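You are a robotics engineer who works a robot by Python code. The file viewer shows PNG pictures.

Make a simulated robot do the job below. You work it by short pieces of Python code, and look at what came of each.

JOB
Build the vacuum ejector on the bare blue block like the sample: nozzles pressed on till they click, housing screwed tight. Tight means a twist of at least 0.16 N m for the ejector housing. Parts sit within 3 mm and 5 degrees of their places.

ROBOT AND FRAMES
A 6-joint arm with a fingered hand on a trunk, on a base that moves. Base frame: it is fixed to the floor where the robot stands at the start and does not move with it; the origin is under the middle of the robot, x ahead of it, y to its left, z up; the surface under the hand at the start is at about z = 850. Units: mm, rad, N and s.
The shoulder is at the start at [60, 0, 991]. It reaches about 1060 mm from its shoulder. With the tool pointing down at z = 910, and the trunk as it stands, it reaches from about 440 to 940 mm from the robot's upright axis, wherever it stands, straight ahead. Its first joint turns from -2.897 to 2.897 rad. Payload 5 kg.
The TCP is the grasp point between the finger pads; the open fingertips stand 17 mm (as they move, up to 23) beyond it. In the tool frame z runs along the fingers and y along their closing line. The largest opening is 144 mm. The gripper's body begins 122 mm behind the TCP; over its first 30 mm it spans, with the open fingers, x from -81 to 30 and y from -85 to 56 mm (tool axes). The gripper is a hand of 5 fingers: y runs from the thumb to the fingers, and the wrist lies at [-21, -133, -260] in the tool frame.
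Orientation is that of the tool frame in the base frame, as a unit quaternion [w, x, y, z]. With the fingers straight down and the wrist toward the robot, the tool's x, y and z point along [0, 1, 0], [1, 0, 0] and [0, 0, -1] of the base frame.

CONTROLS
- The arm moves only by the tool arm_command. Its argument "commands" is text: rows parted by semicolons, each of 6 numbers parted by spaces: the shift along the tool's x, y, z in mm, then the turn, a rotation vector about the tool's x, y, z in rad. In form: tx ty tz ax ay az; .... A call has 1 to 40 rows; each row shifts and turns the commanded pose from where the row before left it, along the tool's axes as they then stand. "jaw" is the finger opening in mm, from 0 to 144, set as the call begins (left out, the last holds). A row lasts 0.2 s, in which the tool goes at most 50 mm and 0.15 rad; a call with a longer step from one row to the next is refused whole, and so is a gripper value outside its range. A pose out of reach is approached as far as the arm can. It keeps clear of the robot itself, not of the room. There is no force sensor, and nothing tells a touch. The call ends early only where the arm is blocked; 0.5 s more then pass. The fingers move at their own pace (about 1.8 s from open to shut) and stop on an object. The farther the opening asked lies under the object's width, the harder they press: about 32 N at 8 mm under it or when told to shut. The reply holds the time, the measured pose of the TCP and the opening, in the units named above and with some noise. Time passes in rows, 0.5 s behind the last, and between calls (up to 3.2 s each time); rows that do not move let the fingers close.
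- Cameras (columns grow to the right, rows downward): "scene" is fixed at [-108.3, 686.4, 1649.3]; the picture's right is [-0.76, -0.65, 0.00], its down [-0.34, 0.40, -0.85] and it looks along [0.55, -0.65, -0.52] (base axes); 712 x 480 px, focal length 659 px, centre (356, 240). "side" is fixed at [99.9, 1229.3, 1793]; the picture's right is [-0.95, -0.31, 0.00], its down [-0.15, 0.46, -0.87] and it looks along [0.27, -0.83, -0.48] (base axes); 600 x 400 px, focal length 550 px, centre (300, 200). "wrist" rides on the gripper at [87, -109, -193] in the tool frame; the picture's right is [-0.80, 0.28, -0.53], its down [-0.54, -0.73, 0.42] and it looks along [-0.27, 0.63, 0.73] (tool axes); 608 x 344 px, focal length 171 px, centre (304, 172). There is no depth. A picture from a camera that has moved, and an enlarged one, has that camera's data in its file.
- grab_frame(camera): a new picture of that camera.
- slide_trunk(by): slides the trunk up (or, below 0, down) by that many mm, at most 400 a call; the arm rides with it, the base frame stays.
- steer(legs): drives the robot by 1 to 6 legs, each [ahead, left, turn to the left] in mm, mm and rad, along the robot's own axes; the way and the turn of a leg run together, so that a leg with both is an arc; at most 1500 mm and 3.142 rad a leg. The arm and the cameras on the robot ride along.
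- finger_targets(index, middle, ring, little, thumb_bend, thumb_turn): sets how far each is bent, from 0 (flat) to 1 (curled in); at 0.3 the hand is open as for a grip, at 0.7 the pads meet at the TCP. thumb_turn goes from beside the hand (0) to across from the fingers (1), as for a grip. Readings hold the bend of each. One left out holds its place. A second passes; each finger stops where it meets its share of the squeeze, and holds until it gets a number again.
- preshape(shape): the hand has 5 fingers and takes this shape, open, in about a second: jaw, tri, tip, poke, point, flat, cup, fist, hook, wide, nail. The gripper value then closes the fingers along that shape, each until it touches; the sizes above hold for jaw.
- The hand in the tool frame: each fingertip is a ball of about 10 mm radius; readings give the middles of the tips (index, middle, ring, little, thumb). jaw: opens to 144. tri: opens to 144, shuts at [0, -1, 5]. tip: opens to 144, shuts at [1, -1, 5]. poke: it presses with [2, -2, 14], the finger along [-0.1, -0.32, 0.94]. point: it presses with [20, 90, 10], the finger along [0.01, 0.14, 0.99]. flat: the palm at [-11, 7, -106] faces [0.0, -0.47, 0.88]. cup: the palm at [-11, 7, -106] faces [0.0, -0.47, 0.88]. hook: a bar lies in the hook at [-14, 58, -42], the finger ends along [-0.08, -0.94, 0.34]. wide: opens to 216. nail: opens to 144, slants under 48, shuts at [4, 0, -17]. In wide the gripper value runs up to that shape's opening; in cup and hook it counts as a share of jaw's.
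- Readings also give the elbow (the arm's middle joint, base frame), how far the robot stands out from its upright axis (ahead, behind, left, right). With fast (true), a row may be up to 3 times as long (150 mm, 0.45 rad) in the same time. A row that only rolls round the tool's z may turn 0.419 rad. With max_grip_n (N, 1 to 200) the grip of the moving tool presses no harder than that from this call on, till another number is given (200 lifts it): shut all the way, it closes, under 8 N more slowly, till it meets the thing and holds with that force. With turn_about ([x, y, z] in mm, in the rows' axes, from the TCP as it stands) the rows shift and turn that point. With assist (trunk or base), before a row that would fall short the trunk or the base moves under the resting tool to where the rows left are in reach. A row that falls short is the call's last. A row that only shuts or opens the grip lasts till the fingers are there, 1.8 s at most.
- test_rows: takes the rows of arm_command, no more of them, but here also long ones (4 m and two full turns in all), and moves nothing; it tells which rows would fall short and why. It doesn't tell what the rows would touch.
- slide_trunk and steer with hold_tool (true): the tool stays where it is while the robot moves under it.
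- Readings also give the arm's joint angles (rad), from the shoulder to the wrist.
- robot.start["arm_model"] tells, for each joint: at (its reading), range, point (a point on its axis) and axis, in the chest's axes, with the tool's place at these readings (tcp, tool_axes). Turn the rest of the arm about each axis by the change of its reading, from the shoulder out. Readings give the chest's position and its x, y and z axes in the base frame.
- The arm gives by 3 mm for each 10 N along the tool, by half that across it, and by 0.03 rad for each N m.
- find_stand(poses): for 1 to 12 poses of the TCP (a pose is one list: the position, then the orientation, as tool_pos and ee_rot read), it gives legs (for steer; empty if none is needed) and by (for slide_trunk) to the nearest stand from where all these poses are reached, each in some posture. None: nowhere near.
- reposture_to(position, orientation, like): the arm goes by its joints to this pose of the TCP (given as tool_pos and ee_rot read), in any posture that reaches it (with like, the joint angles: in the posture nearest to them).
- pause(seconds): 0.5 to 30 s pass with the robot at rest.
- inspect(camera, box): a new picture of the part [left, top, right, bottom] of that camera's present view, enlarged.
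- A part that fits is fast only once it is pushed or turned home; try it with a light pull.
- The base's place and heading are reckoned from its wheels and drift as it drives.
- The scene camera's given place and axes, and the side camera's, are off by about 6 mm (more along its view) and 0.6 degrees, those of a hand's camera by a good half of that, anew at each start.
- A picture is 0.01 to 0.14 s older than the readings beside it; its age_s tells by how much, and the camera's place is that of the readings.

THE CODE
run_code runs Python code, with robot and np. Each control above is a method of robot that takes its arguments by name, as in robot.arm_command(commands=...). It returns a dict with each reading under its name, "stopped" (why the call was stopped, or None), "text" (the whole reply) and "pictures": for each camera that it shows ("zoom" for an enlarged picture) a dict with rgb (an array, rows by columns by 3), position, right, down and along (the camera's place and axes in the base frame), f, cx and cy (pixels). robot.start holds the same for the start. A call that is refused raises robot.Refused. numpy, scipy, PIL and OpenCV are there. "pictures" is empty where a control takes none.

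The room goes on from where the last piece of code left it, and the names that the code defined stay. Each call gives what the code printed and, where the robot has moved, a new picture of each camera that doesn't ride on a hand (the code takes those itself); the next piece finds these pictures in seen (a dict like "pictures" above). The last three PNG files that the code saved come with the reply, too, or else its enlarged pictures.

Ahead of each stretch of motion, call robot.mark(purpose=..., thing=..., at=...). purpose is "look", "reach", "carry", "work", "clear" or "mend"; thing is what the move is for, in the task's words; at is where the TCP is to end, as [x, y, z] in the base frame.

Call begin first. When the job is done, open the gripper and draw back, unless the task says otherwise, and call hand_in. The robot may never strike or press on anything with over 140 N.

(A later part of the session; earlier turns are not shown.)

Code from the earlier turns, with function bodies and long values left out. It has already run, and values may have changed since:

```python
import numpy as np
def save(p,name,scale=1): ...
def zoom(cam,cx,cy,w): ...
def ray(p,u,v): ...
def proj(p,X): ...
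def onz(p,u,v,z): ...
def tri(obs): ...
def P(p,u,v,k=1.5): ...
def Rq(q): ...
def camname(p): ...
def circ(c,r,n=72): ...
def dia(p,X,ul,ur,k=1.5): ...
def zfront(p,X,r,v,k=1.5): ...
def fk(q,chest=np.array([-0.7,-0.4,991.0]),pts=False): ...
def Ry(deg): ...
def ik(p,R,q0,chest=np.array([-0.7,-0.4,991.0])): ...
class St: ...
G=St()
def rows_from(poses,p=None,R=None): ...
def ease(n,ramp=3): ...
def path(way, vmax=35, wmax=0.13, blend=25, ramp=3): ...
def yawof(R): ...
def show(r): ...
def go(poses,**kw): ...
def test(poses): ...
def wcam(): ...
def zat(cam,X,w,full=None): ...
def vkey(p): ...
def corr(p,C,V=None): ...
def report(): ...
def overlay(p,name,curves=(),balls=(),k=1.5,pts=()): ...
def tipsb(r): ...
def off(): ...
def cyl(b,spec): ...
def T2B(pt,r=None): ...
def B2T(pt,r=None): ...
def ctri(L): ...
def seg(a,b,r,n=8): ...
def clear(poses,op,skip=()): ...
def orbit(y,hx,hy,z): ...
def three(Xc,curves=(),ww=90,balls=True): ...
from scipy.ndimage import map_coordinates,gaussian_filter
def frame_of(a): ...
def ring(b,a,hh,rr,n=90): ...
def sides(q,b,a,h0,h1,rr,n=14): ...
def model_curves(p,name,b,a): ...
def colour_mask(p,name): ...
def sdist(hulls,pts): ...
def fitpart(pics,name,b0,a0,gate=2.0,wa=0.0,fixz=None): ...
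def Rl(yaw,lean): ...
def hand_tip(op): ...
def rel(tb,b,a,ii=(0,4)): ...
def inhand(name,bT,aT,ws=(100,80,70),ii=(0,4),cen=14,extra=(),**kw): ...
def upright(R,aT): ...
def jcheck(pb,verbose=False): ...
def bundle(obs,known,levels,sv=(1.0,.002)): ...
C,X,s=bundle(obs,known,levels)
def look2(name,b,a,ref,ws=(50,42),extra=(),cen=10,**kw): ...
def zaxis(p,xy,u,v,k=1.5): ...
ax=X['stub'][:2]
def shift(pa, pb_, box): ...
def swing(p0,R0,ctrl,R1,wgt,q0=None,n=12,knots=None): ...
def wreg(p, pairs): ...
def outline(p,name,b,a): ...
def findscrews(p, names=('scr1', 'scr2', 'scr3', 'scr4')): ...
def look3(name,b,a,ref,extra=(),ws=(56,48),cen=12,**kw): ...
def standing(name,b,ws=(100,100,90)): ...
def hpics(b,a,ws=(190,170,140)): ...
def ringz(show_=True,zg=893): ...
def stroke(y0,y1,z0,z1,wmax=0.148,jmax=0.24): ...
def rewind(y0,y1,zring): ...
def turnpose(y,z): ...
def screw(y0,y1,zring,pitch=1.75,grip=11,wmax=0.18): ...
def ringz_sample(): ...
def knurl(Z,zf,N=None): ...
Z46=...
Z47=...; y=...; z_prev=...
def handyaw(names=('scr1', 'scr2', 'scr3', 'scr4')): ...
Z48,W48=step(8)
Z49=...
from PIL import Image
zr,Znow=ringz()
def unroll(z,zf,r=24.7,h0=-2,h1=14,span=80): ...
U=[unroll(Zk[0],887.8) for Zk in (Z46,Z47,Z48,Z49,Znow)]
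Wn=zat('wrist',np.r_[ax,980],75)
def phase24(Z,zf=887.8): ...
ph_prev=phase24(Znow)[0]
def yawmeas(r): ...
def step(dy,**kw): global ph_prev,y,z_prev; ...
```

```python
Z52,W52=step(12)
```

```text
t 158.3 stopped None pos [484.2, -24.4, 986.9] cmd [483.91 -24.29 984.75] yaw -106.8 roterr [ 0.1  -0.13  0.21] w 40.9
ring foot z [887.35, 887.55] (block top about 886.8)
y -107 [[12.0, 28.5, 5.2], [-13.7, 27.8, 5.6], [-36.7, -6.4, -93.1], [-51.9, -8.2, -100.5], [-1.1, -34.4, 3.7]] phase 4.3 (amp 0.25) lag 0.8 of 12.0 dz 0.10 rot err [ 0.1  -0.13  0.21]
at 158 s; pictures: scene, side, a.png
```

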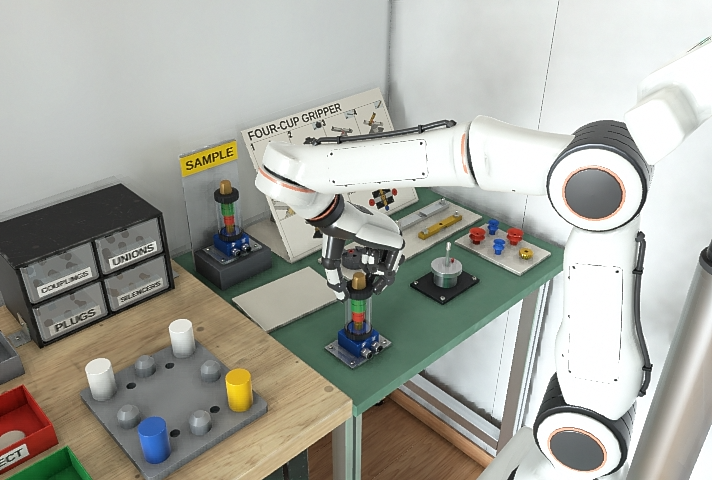

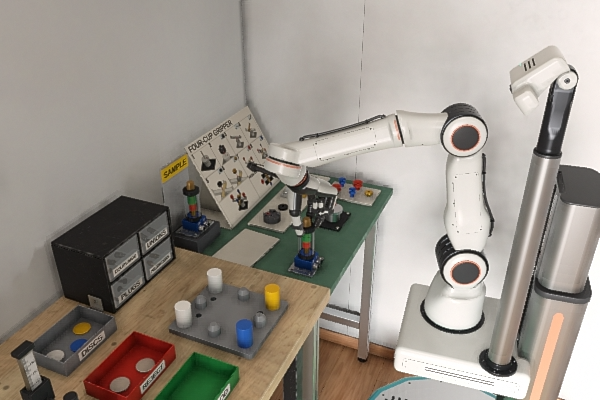

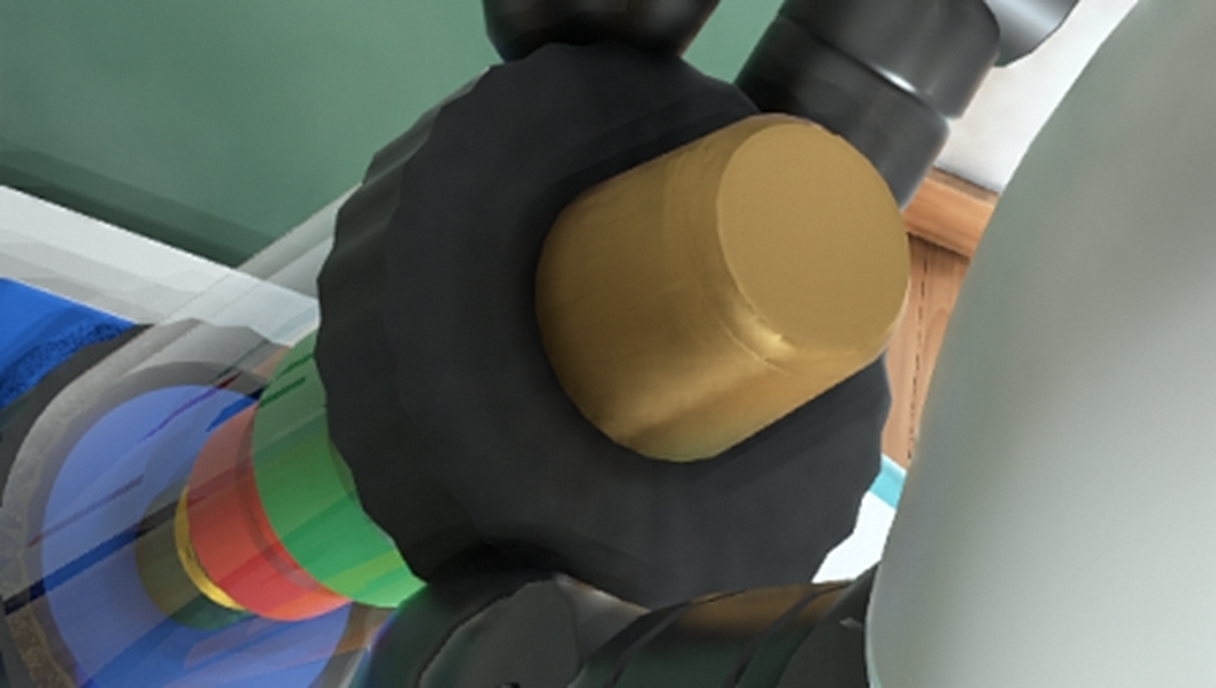

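```python
Z53,W53=step(22)
```

```text
t 159.7 stopped None pos [483.7, -24.1, 987.1] cmd [483.29 -24.01 984.65] yaw -128.8 roterr [0.04 0.11 0.21] w 40.9
ring foot z [887.3, 887.4] (block top about 886.8)
y -129 [[12.0, 28.5, 5.2], [-13.7, 27.8, 5.6], [-36.7, -6.4, -93.1], [-51.9, -8.2, -100.5], [-0.1, -33.6, 5.0]] phase 11.5 (amp 0.25) lag -0.8 of 22.0 dz 0.10 rot err [0.04 0.11 0.21]
at 160 s; pictures: scene, side, a.png
```

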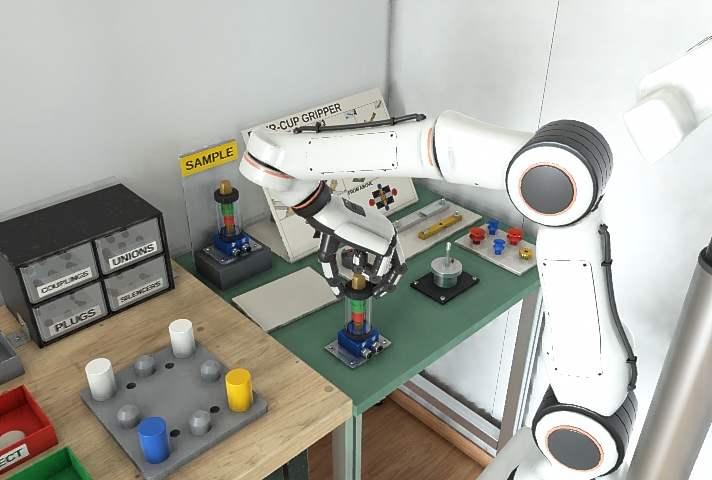

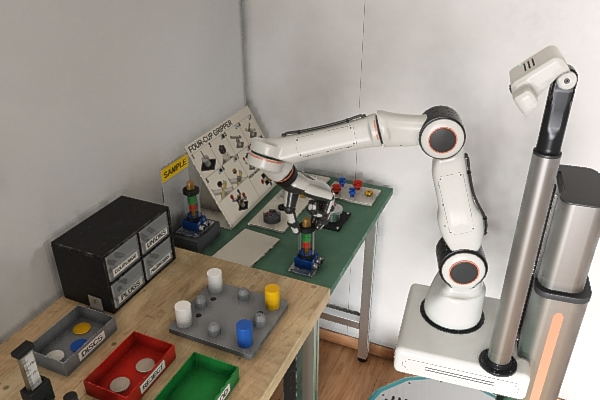

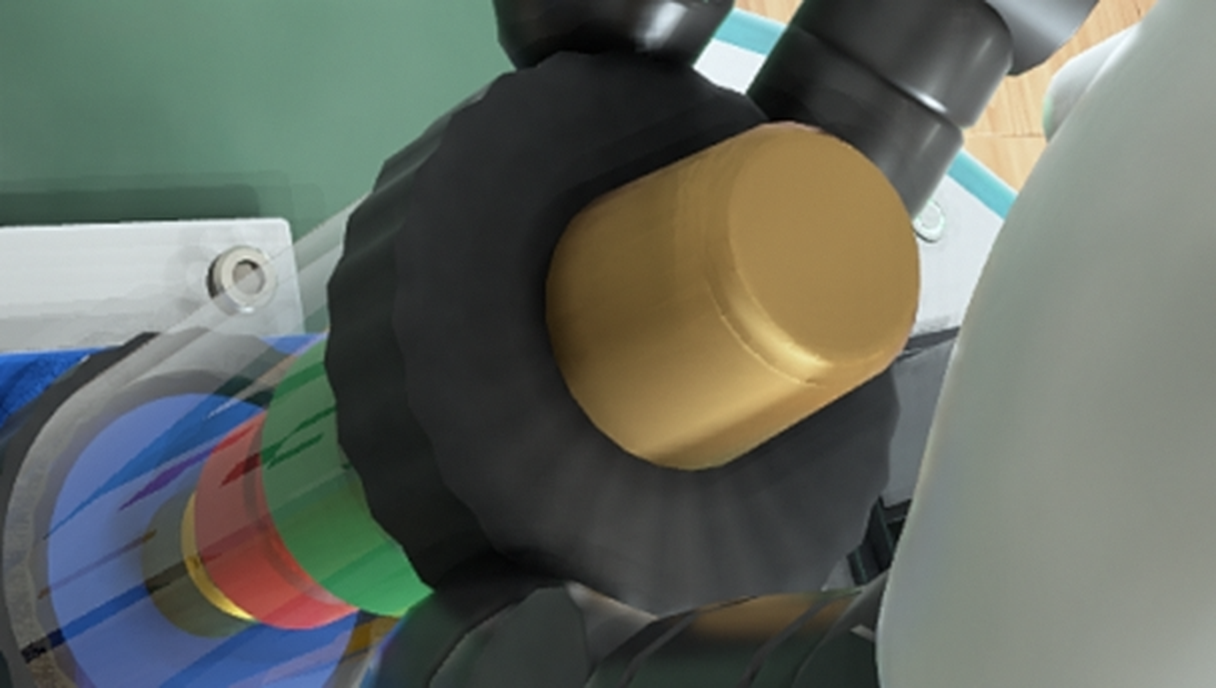

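```python
z0=z_prev+93.3+3.9
pb=stroke(y,-169,z0,z0-0.2,wmax=0.12,jmax=0.22)
print(len(pb));print(test(pb))
robot.mark(purpose='work',thing='ejector housing',at=pb[-1][0].tolist())
r=go(pb);dy=y+169;y=-169
def meas(dy):
    global ph_prev,z_prev
    zr,Z=ringz(False);ph,amp=phase24(Z);lag=(dy-(ph_prev-ph)+3)%15-3
    print('y',y,G.last['fingertips'],'phase %.1f (amp %.2f) lag %.1f of %.1f dz %.2f'%(ph,amp,lag,dy,z_prev-np.mean(zr)),'rot err',yawmeas(G.last).round(2))
    ph_prev=ph;z_prev=np.mean(zr)
    W=zat('wrist',np.r_[ax,980],75);save(W,'a.png',2);save(Z[0],'b.png',1);return Z,W
Z54,W54=meas(dy)
```

```text
8
every row is in reach
fingertips at the last pose, as now bent (base frame): [[457.0, -43.0, 980.0], [453.0, -18.0, 979.0], [483.0, 12.0, 1078.0], [481.0, 28.0, 1085.0], [516.0, -18.0, 981.0]]
None
t 161.6 stopped None pos [483.9, -24.2, 987.2] cmd [482.49 -23.   984.35] yaw -168.1 roterr [-0.09  0.07  0.93] w 38.8
ring foot z [887.1, 887.3] (block top about 886.8)
y -169 [[13.6, 27.7, 5.5], [-11.9, 29.9, 6.0], [-36.7, -6.4, -93.1], [-51.9, -8.2, -100.5], [-1.5, -33.8, 3.6]] phase 12.0 (amp 0.25) lag 10.4 of 40.0 dz 0.15 rot err [-0.09  0.07  0.93]
at 162 s; pictures: scene, side, a.png, b.png
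```

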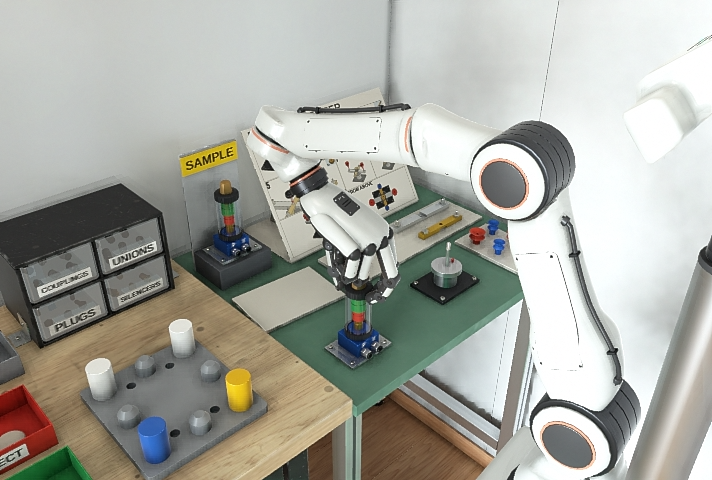

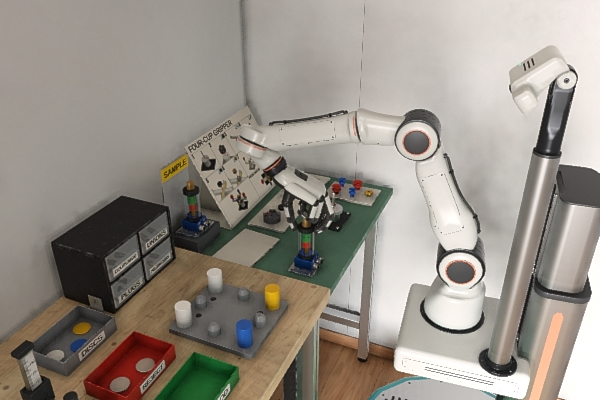

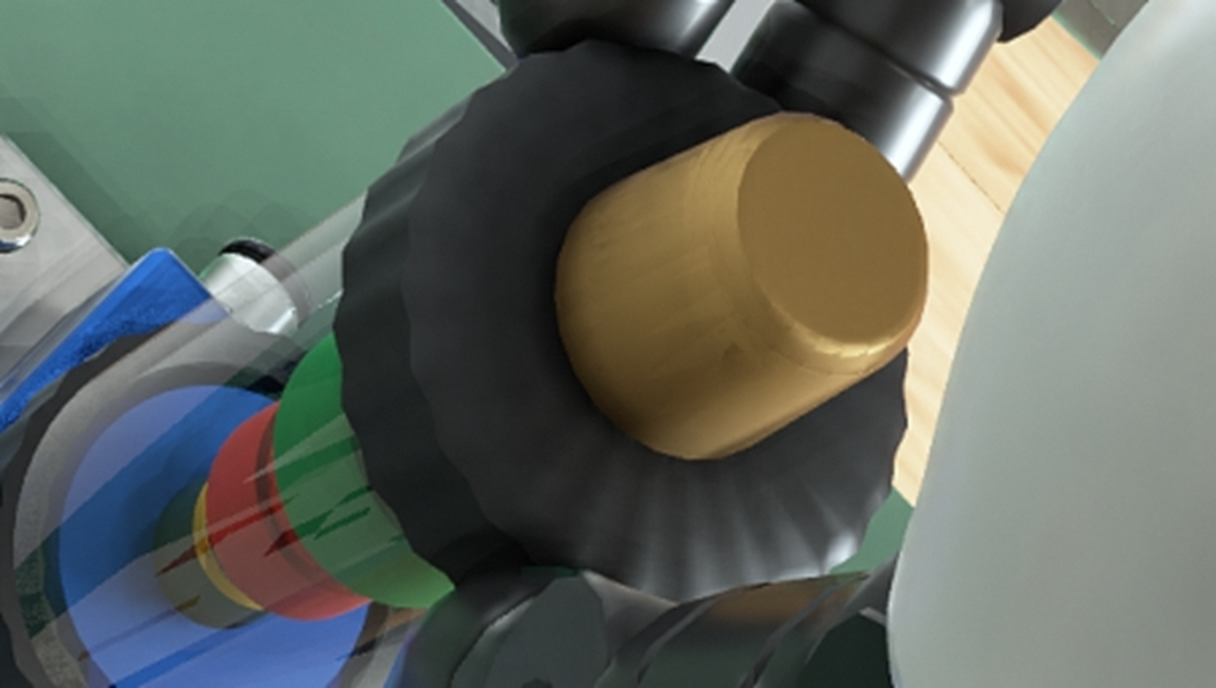

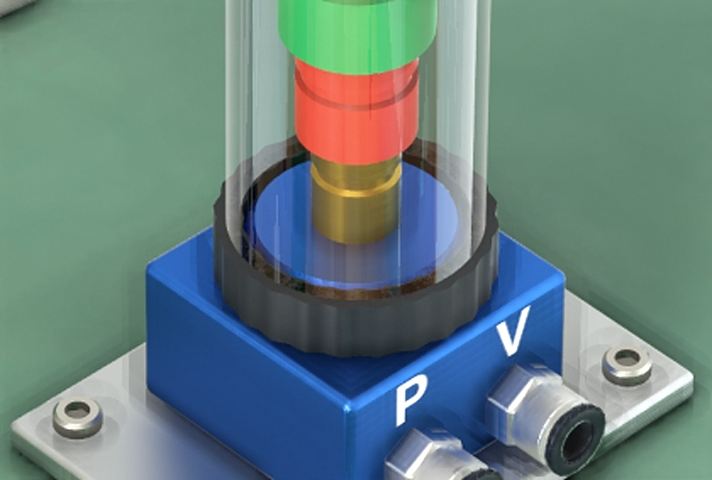

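```python
def avgread(n=8):
    E=[];P=[]
    for i in range(n):
        r=robot.grab_frame(camera='wrist')
        if 'ee_rot' not in r: print(r.keys());break
        E.append(yawmeas(r));P.append(np.array(r['tool_pos'])-G.p)
    print('rot err',np.mean(E,0).round(2),'sd',np.std(E,0).round(2),'pos err',np.mean(P,0).round(2),r.get('joint angles'),r.get('time_s'));return np.mean(E,0),np.mean(P,0)
e0=avgread()
zr,Z=ringz(False);print(phase24(Z))
```

```text
dict_keys(['stopped', 'text', 'taken', 'pictures'])
numpy/_core/fromnumeric.py:3860: RuntimeWarning: Mean of empty slice.
  return _methods._mean(a, axis=axis, dtype=dtype,
numpy/_core/_methods.py:144: RuntimeWarning: invalid value encountered in scalar divide
  ret = ret.dtype.type(ret / rcount)
numpy/_core/_methods.py:222: RuntimeWarning: Degrees of freedom <= 0 for slice
  ret = _var(a, axis=axis, dtype=dtype, out=out, ddof=ddof,
numpy/_core/_methods.py:180: RuntimeWarning: invalid value encountered in divide
  arrmean = um.true_divide(arrmean, div, out=arrmean,
numpy/_core/_methods.py:214: RuntimeWarning: invalid value encountered in scalar divide
  ret = ret.dtype.type(ret / rcount)
rot err nan sd nan pos err nan None None
ring foot z [887.1, 887.3] (block top about 886.8)
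(np.float64(11.93442934256922), np.float64(0.2555049978317377))
at 162 s; pictures: 477_zoom.png, 478_zoom.png
```

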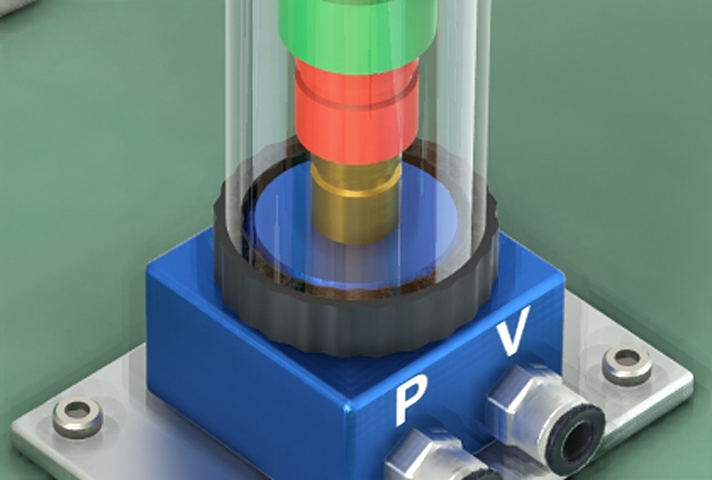

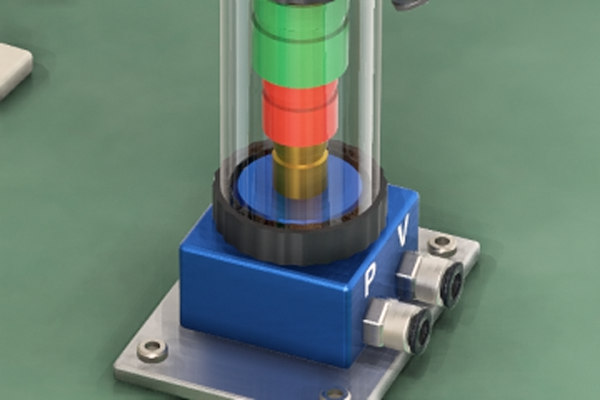

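```python
z0=G.p[2]
pb=[turnpose(-171,z0),turnpose(-173,z0)]
t_=robot.test_rows(commands=rows_from(pb)[0]);print(t_['text'])
if 'every row is in reach' in t_['text']:
    robot.mark(purpose='work',thing='ejector housing',at=pb[-1][0].tolist())
    r=go(pb);y=-173;print(r['joint angles'])
    Z55,W55=meas(4)
```

```text
every row is in reach
fingertips at the last pose, as now bent (base frame): [[457.0, -41.0, 980.0], [453.0, -17.0, 979.0], [486.0, 12.0, 1078.0], [485.0, 28.0, 1085.0], [515.0, -19.0, 981.0]]
t 162.4 stopped None pos [483.0, -25.2, 984.3] cmd [482.45 -22.89 984.35] yaw -171.8 roterr [-0.08 -0.09  1.19] w 38.9
[-0.028, 0.304, 0.0, 1.51, -1.131, 2.588, 1.969]
ring foot z [887.1, 887.3] (block top about 886.8)
y -173 [[13.1, 28.1, 5.9], [-11.9, 29.9, 6.0], [-36.7, -6.4, -93.1], [-51.9, -8.2, -100.5], [-1.6, -33.9, 3.6]] phase 12.0 (amp 0.26) lag 4.0 of 4.0 dz 0.00 rot err [-0.08 -0.09  1.19]
at 162 s; pictures: scene, side, a.png, b.png
```

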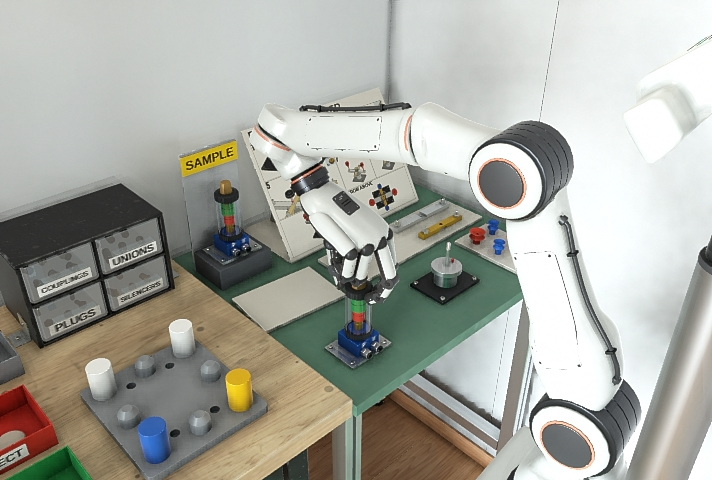

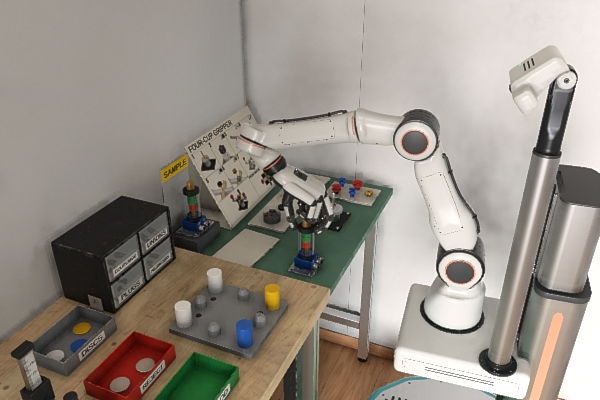

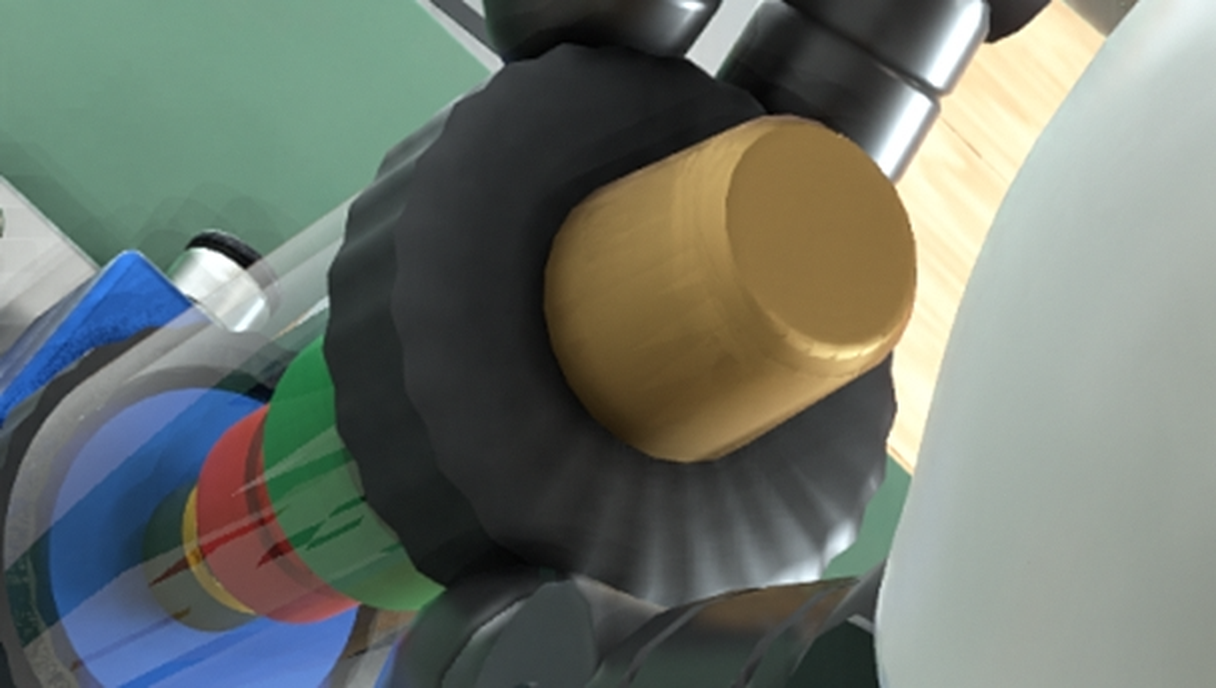

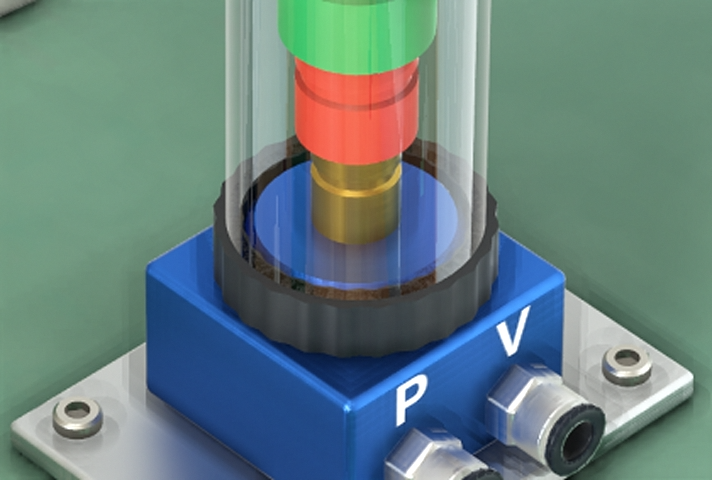

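```python
robot.mark(purpose='clear',thing='ejector housing',at=G.p.tolist())
e_before=yawmeas(G.last)
r=go([(G.p.copy(),G.R)],jaw=68)
e_after=yawmeas(r);print(e_before.round(2),e_after.round(2),'twist about %.2f N m'%(np.radians(e_before[2]-e_after[2])/0.03),r['joint angles'],r['fingertips'])
Z56,W56=meas(0)
```

```text
t 164.1 stopped None pos [482.1, -23.6, 986.6] cmd [482.45 -22.89 984.35] yaw -172.9 roterr [ 0.1  -0.24  0.13] w 66.7
[-0.08 -0.09  1.19] [ 0.1  -0.24  0.13] twist about 0.61 N m [-0.024, 0.304, 0.0, 1.508, -1.122, 2.59, 1.977] [[11.7, 44.2, 5.7], [-11.7, 43.5, 5.2], [-35.0, -9.5, -80.1], [-49.9, -10.5, -87.6], [0.2, -44.5, 3.8]]
ring foot z [887.1, 887.3] (block top about 886.8)
y -173 [[11.7, 44.2, 5.7], [-11.7, 43.5, 5.2], [-35.0, -9.5, -80.1], [-49.9, -10.5, -87.6], [0.2, -44.5, 3.8]] phase 12.1 (amp 0.26) lag 0.1 of 0.0 dz 0.00 rot err [ 0.1  -0.24  0.13]
at 164 s; pictures: scene, side, a.png, b.png
```

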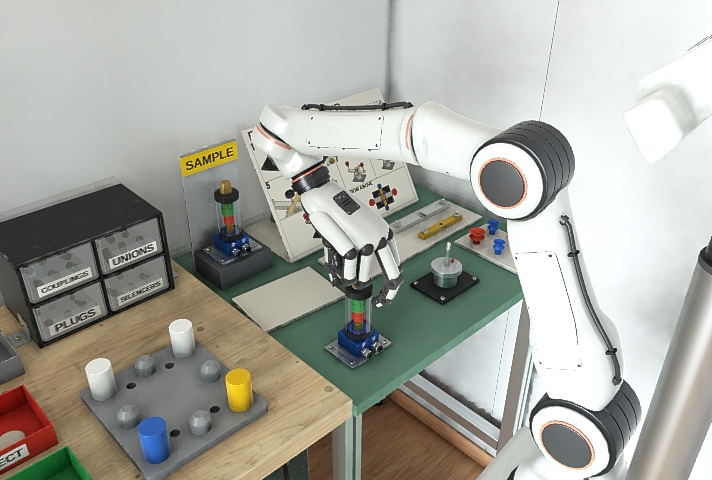

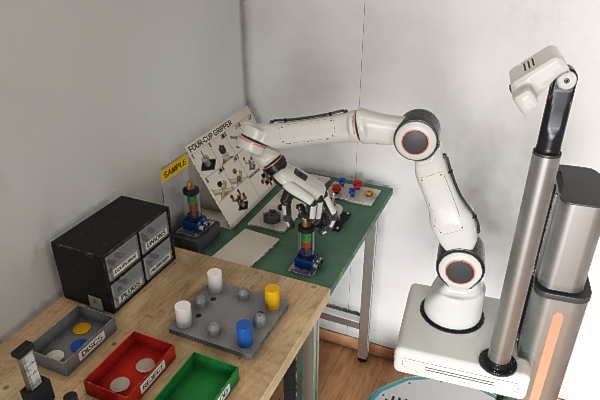

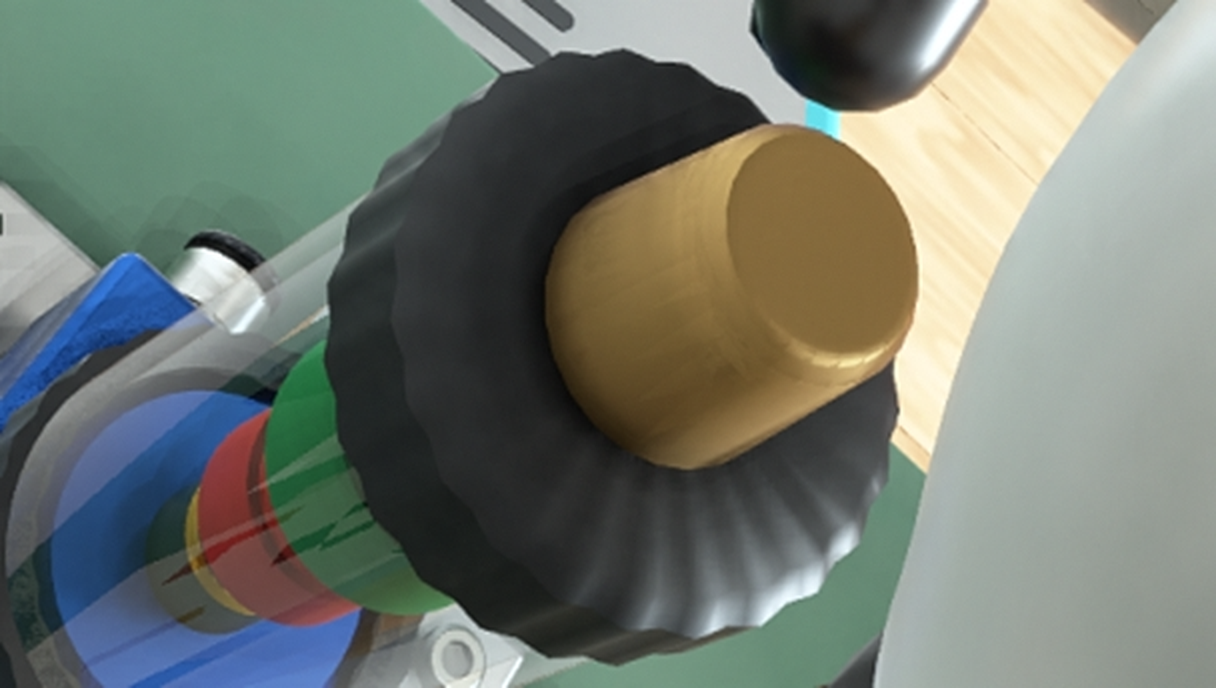

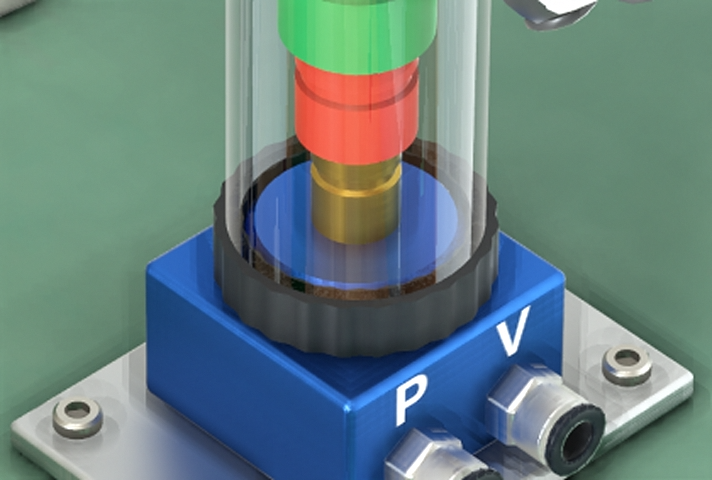

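```python
p1=G.p+np.array([0,0,125.])
pb=[(G.p+(p1-G.p)*s_,G.R) for s_ in ease(6,2)]
t_=robot.test_rows(commands=rows_from(pb)[0]);print(t_['text'])
if 'every row is in reach' in t_['text']:
    robot.mark(purpose='clear',thing='ejector housing',at=p1.tolist())
    r=go(pb,jaw=80)
    zr,Z=ringz(False);print(phase24(Z))
    print(X.keys())
    A=zat('scene',np.r_[ax,935],280);save(A,'a.png',1)
    B_=zat('side',np.r_[ax,935],280);save(B_,'b.png',1)
```

```text
would fall short: row 3, 4, 5, 6 (row 3: joint 5 at its end (1 is at the shoulder); short by 21.0 mm and 0.0 rad; the last pose is in reach with the trunk moved by 100.0 mm; with assist the robot looks for a place from which the rows are in reach)
fingertips at the last pose, as now bent (base frame): [[441.0, -42.0, 1104.0], [438.0, -18.0, 1104.0], [489.0, 11.0, 1190.0], [488.0, 27.0, 1198.0], [528.0, -19.0, 1106.0]]
at 164 s; pictures: scene, side
```

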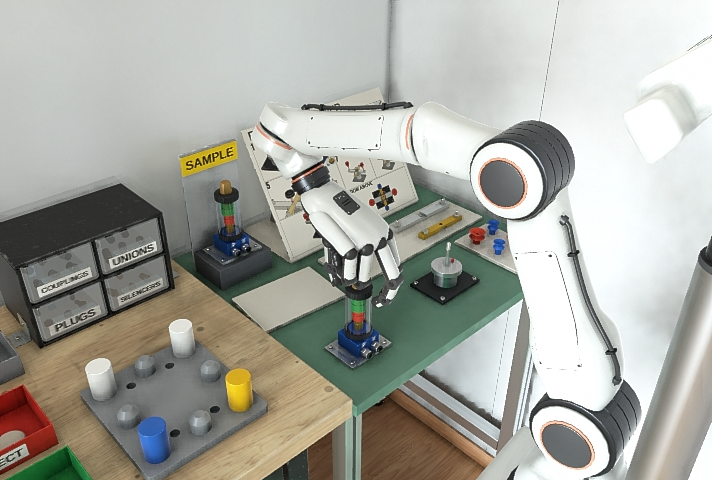

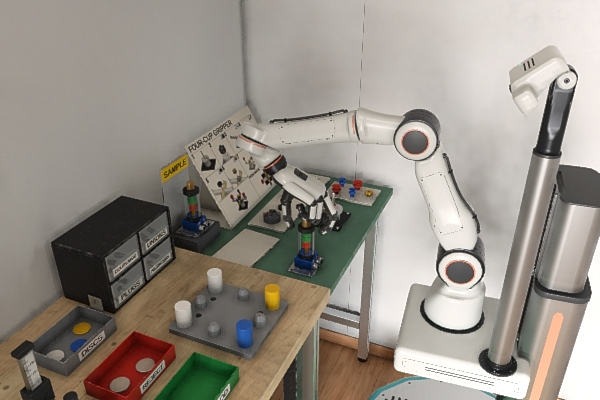

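```python
robot.mark(purpose='clear',thing='ejector housing',at=(G.p+np.array([0,0,140.])).tolist())
r=robot.slide_trunk(by=140);print(r['text']);G.last=r;G.p=G.p+np.array([0,0,140.])
zr,Z=ringz(False);print(phase24(Z))
print({k:np.round(v,1) for k,v in X.items()})
A=zat('scene',np.r_[ax,935],280);save(A,'a.png',1)
B_=zat('side',np.r_[ax,935],280);save(B_,'b.png',1)
```

```text
time_s: 166.3
tool_pos: [483.1, -25.6, 1124.5]
ee_rot: [0.0, 0.75, -0.661, -0.001]
width: 66.7
shape: tri
bend: [0.51, 0.51, 0.95, 0.96, 0.51, 1.0]
fingertips: [[11.7, 44.2, 5.7], [-11.7, 43.5, 5.2], [-35.2, -10.2, -79.5], [-51.9, -12.5, -87.9], [0.2, -44.5, 3.8]]
joint angles: [-0.023, 0.307, 0.0, 1.504, -1.131, 2.601, 1.969]
elbow: [203.5, 3.2, 1446.0]
trunk travel left (down, up): [-530.0, 60.0]
robot x, y, heading: [2.8, 0.9, -0.001]
stands out: [678.0, 319.0, 319.0, 319.0]
chest position: [0.3, 0.8, 1120.1]
chest axes: [[1.0, 0.0, -0.0011], [0.0, 1.0, -0.0004], [0.0011, 0.0004, 1.0]]
ring foot z [887.1, 887.3] (block top about 886.8)
(np.float64(12.058447059687161), np.float64(0.2586954379951402))
{'brass': array([645.2, -10.8, 887.5]), 'red': array([640.2, -98.6, 889.5]), 'green': array([ 701.7, -118.7,  886.8]), 'hous': array([702.9, -48.7, 982.7]), 'stub': array([484.1, -24.3, 906.1]), 'scr1': array([516.3,  13.5, 859.9]), 'scr2': array([459.7,  19.4, 859.7]), 'scr3': array([451.5, -62.2, 859.7]), 'cup1': array([ 508.5, -468.3,  883.3]), 'cup2': array([ 443. , -522. ,  883.3]), 'knob': array([ 394.5, -486.6,  875.6]), 'bscr': array([ 435.4, -341.4,  862. ]), 'h1': array([637. , 267.5, 915.1]), 'h2': array([643.7, 334.2, 915.2]), 'yel': array([486.3, 246.4, 969. ]), 'pin1': array([566.7, 237.9, 942. ]), 'pin2': array([493.9, 315.8, 941.9]), 'pin3': array([581. , 377.2, 941.8]), 'knot': array([689.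 , 166.9, 901.1]), 'knot2': array([629.1, 176.9, 901.1]), 'ss1': array([880.9,  -3.7, 909.1]), 'ss2': array([824.1,   1.9, 909.3]), 'ss3': array([815.8, -79.4, 909.3]), 'stop': array([ 848.5,  -41.8, 1060.4]), 'hub': array([ 664.3, -223.5,  877.1]), 'hubr': array([ 681.2, -231.7,  877.4]), 'disc': array([ 655.6, -307.9,  868.2]), 'scr4': array([508.1, -67.9, 859.7]), 'n_top': array([484.9, -22.2, 940.9])}
at 166 s; pictures: scene, side, a.png, b.png
```

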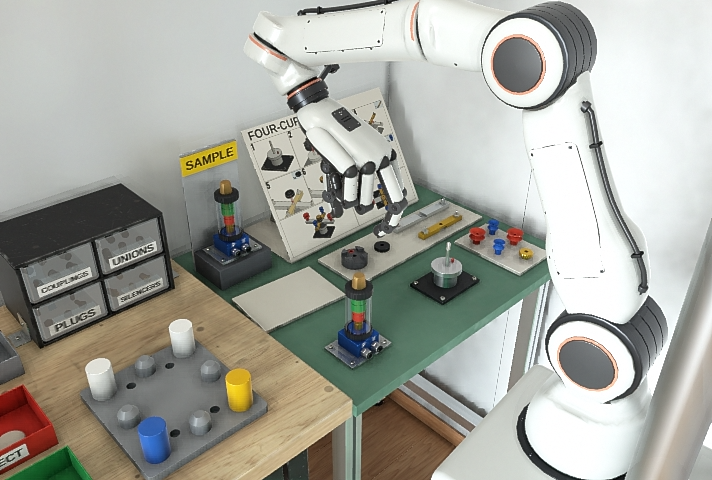

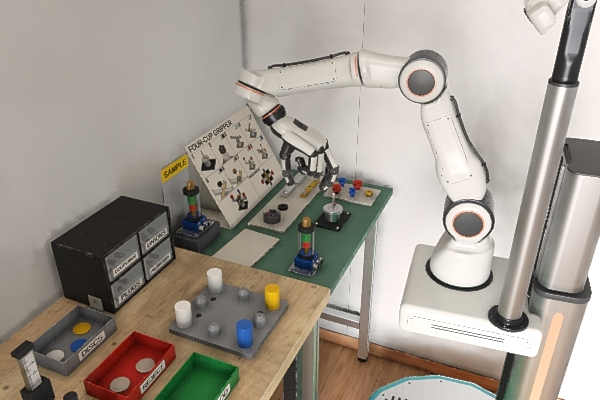

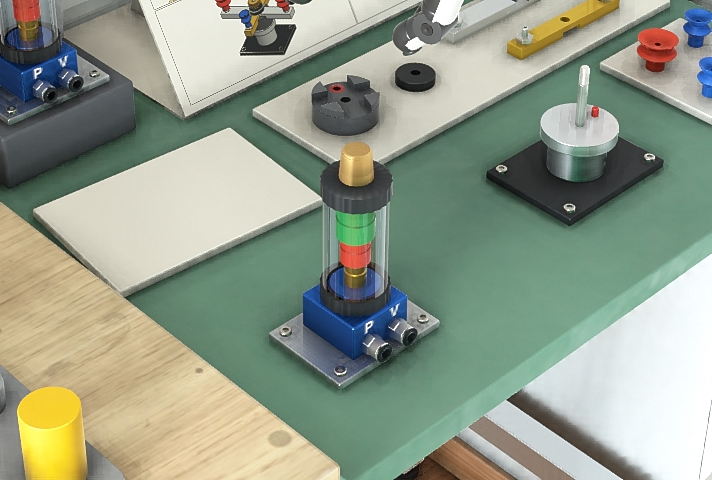

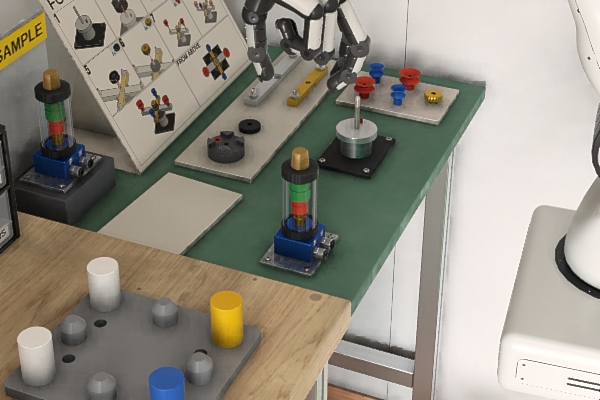

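```python
sax=X['stop'][:2];dz=X['ss1'][2]-X['scr1'][2]
ims=[]
for cam in ('scene','side'):
    for c in (np.r_[ax,938],np.r_[sax,938+dz]):
        z=zat(cam,c,250);I=np.asarray(z['rgb']);h,w=I.shape[:2]
        ims.append(np.asarray(Image.fromarray(I[:,w//2-w//5:w//2+w//5]).resize((400,680),Image.LANCZOS)))
Image.fromarray(np.hstack(ims)).save('a.png')
s0=np.asarray(robot.start['pictures']['scene']['rgb']);s1=np.asarray(robot.grab_frame(camera='scene')['pictures']['scene']['rgb'])
d0=np.asarray(robot.start['pictures']['side']['rgb']);d1=np.asarray(robot.grab_frame(camera='side')['pictures']['side']['rgb'])
Image.fromarray(np.hstack([s0,s1])).save('b.png')
Image.fromarray(np.hstack([np.clip(np.abs(s0.astype(int)-s1)*3,0,255).astype(np.uint8),np.asarray(Image.fromarray(np.clip(np.abs(d0.astype(int)-d1)*3,0,255).astype(np.uint8)).resize((720,480)))])).save('c.png')
```

```text
at 166 s; pictures: a.png, b.png, c.png
```

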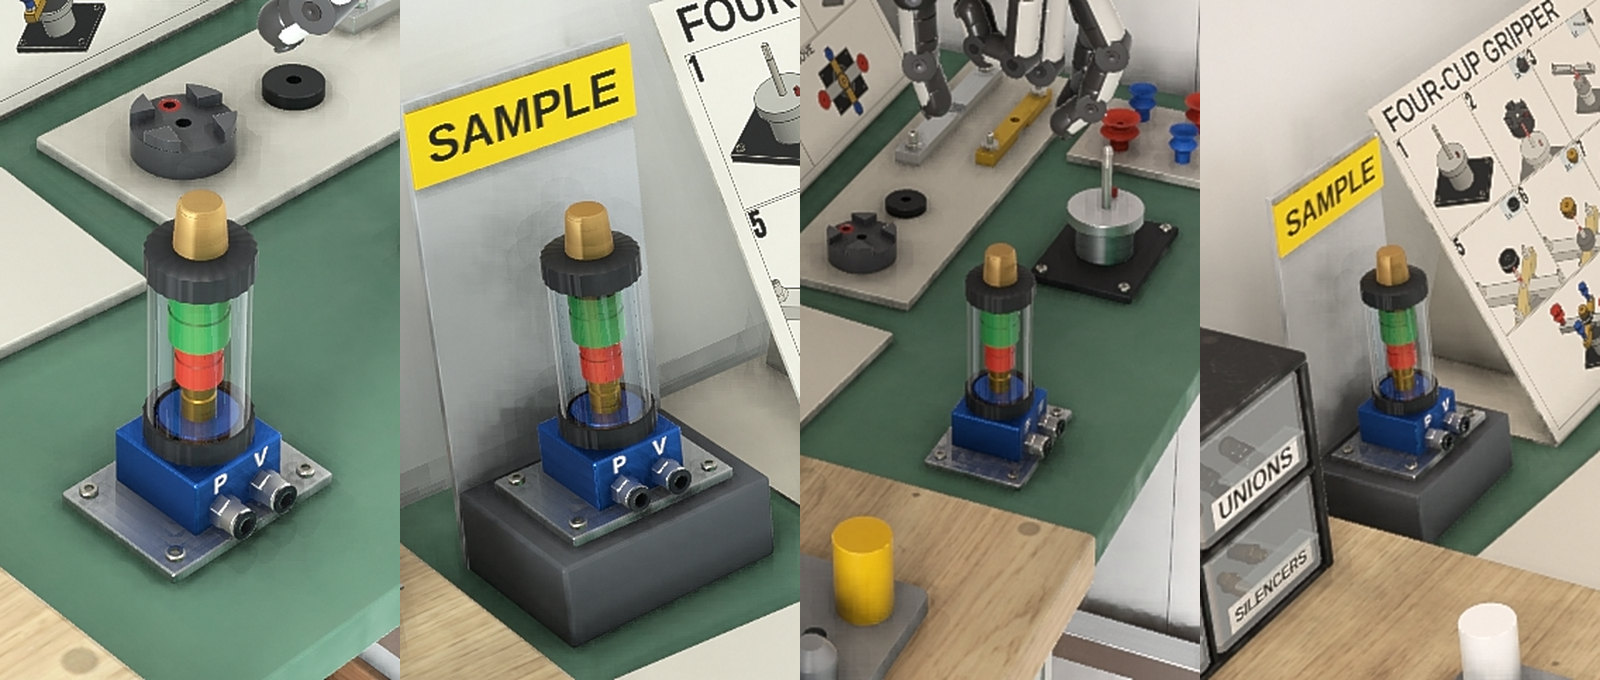

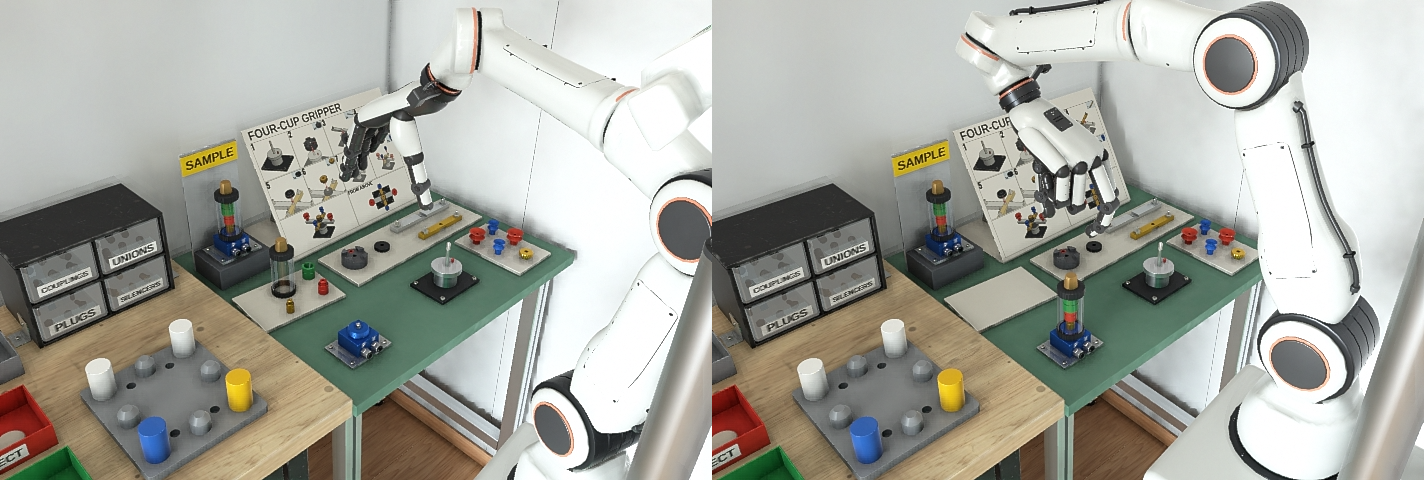

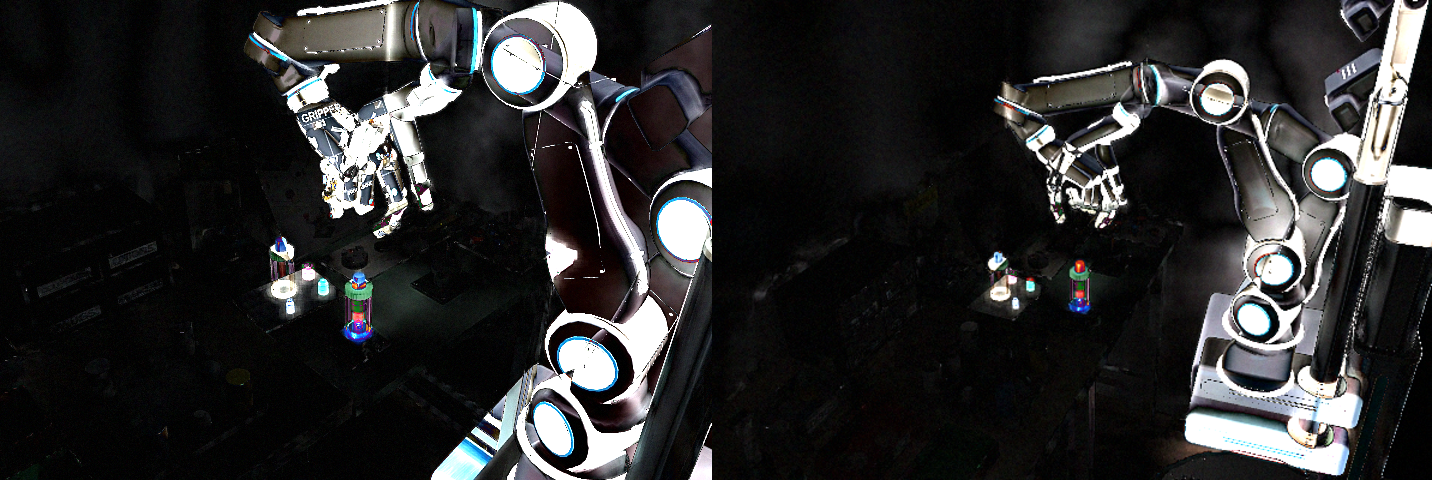

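Request:
hand_in()

```text
Handed in.
```

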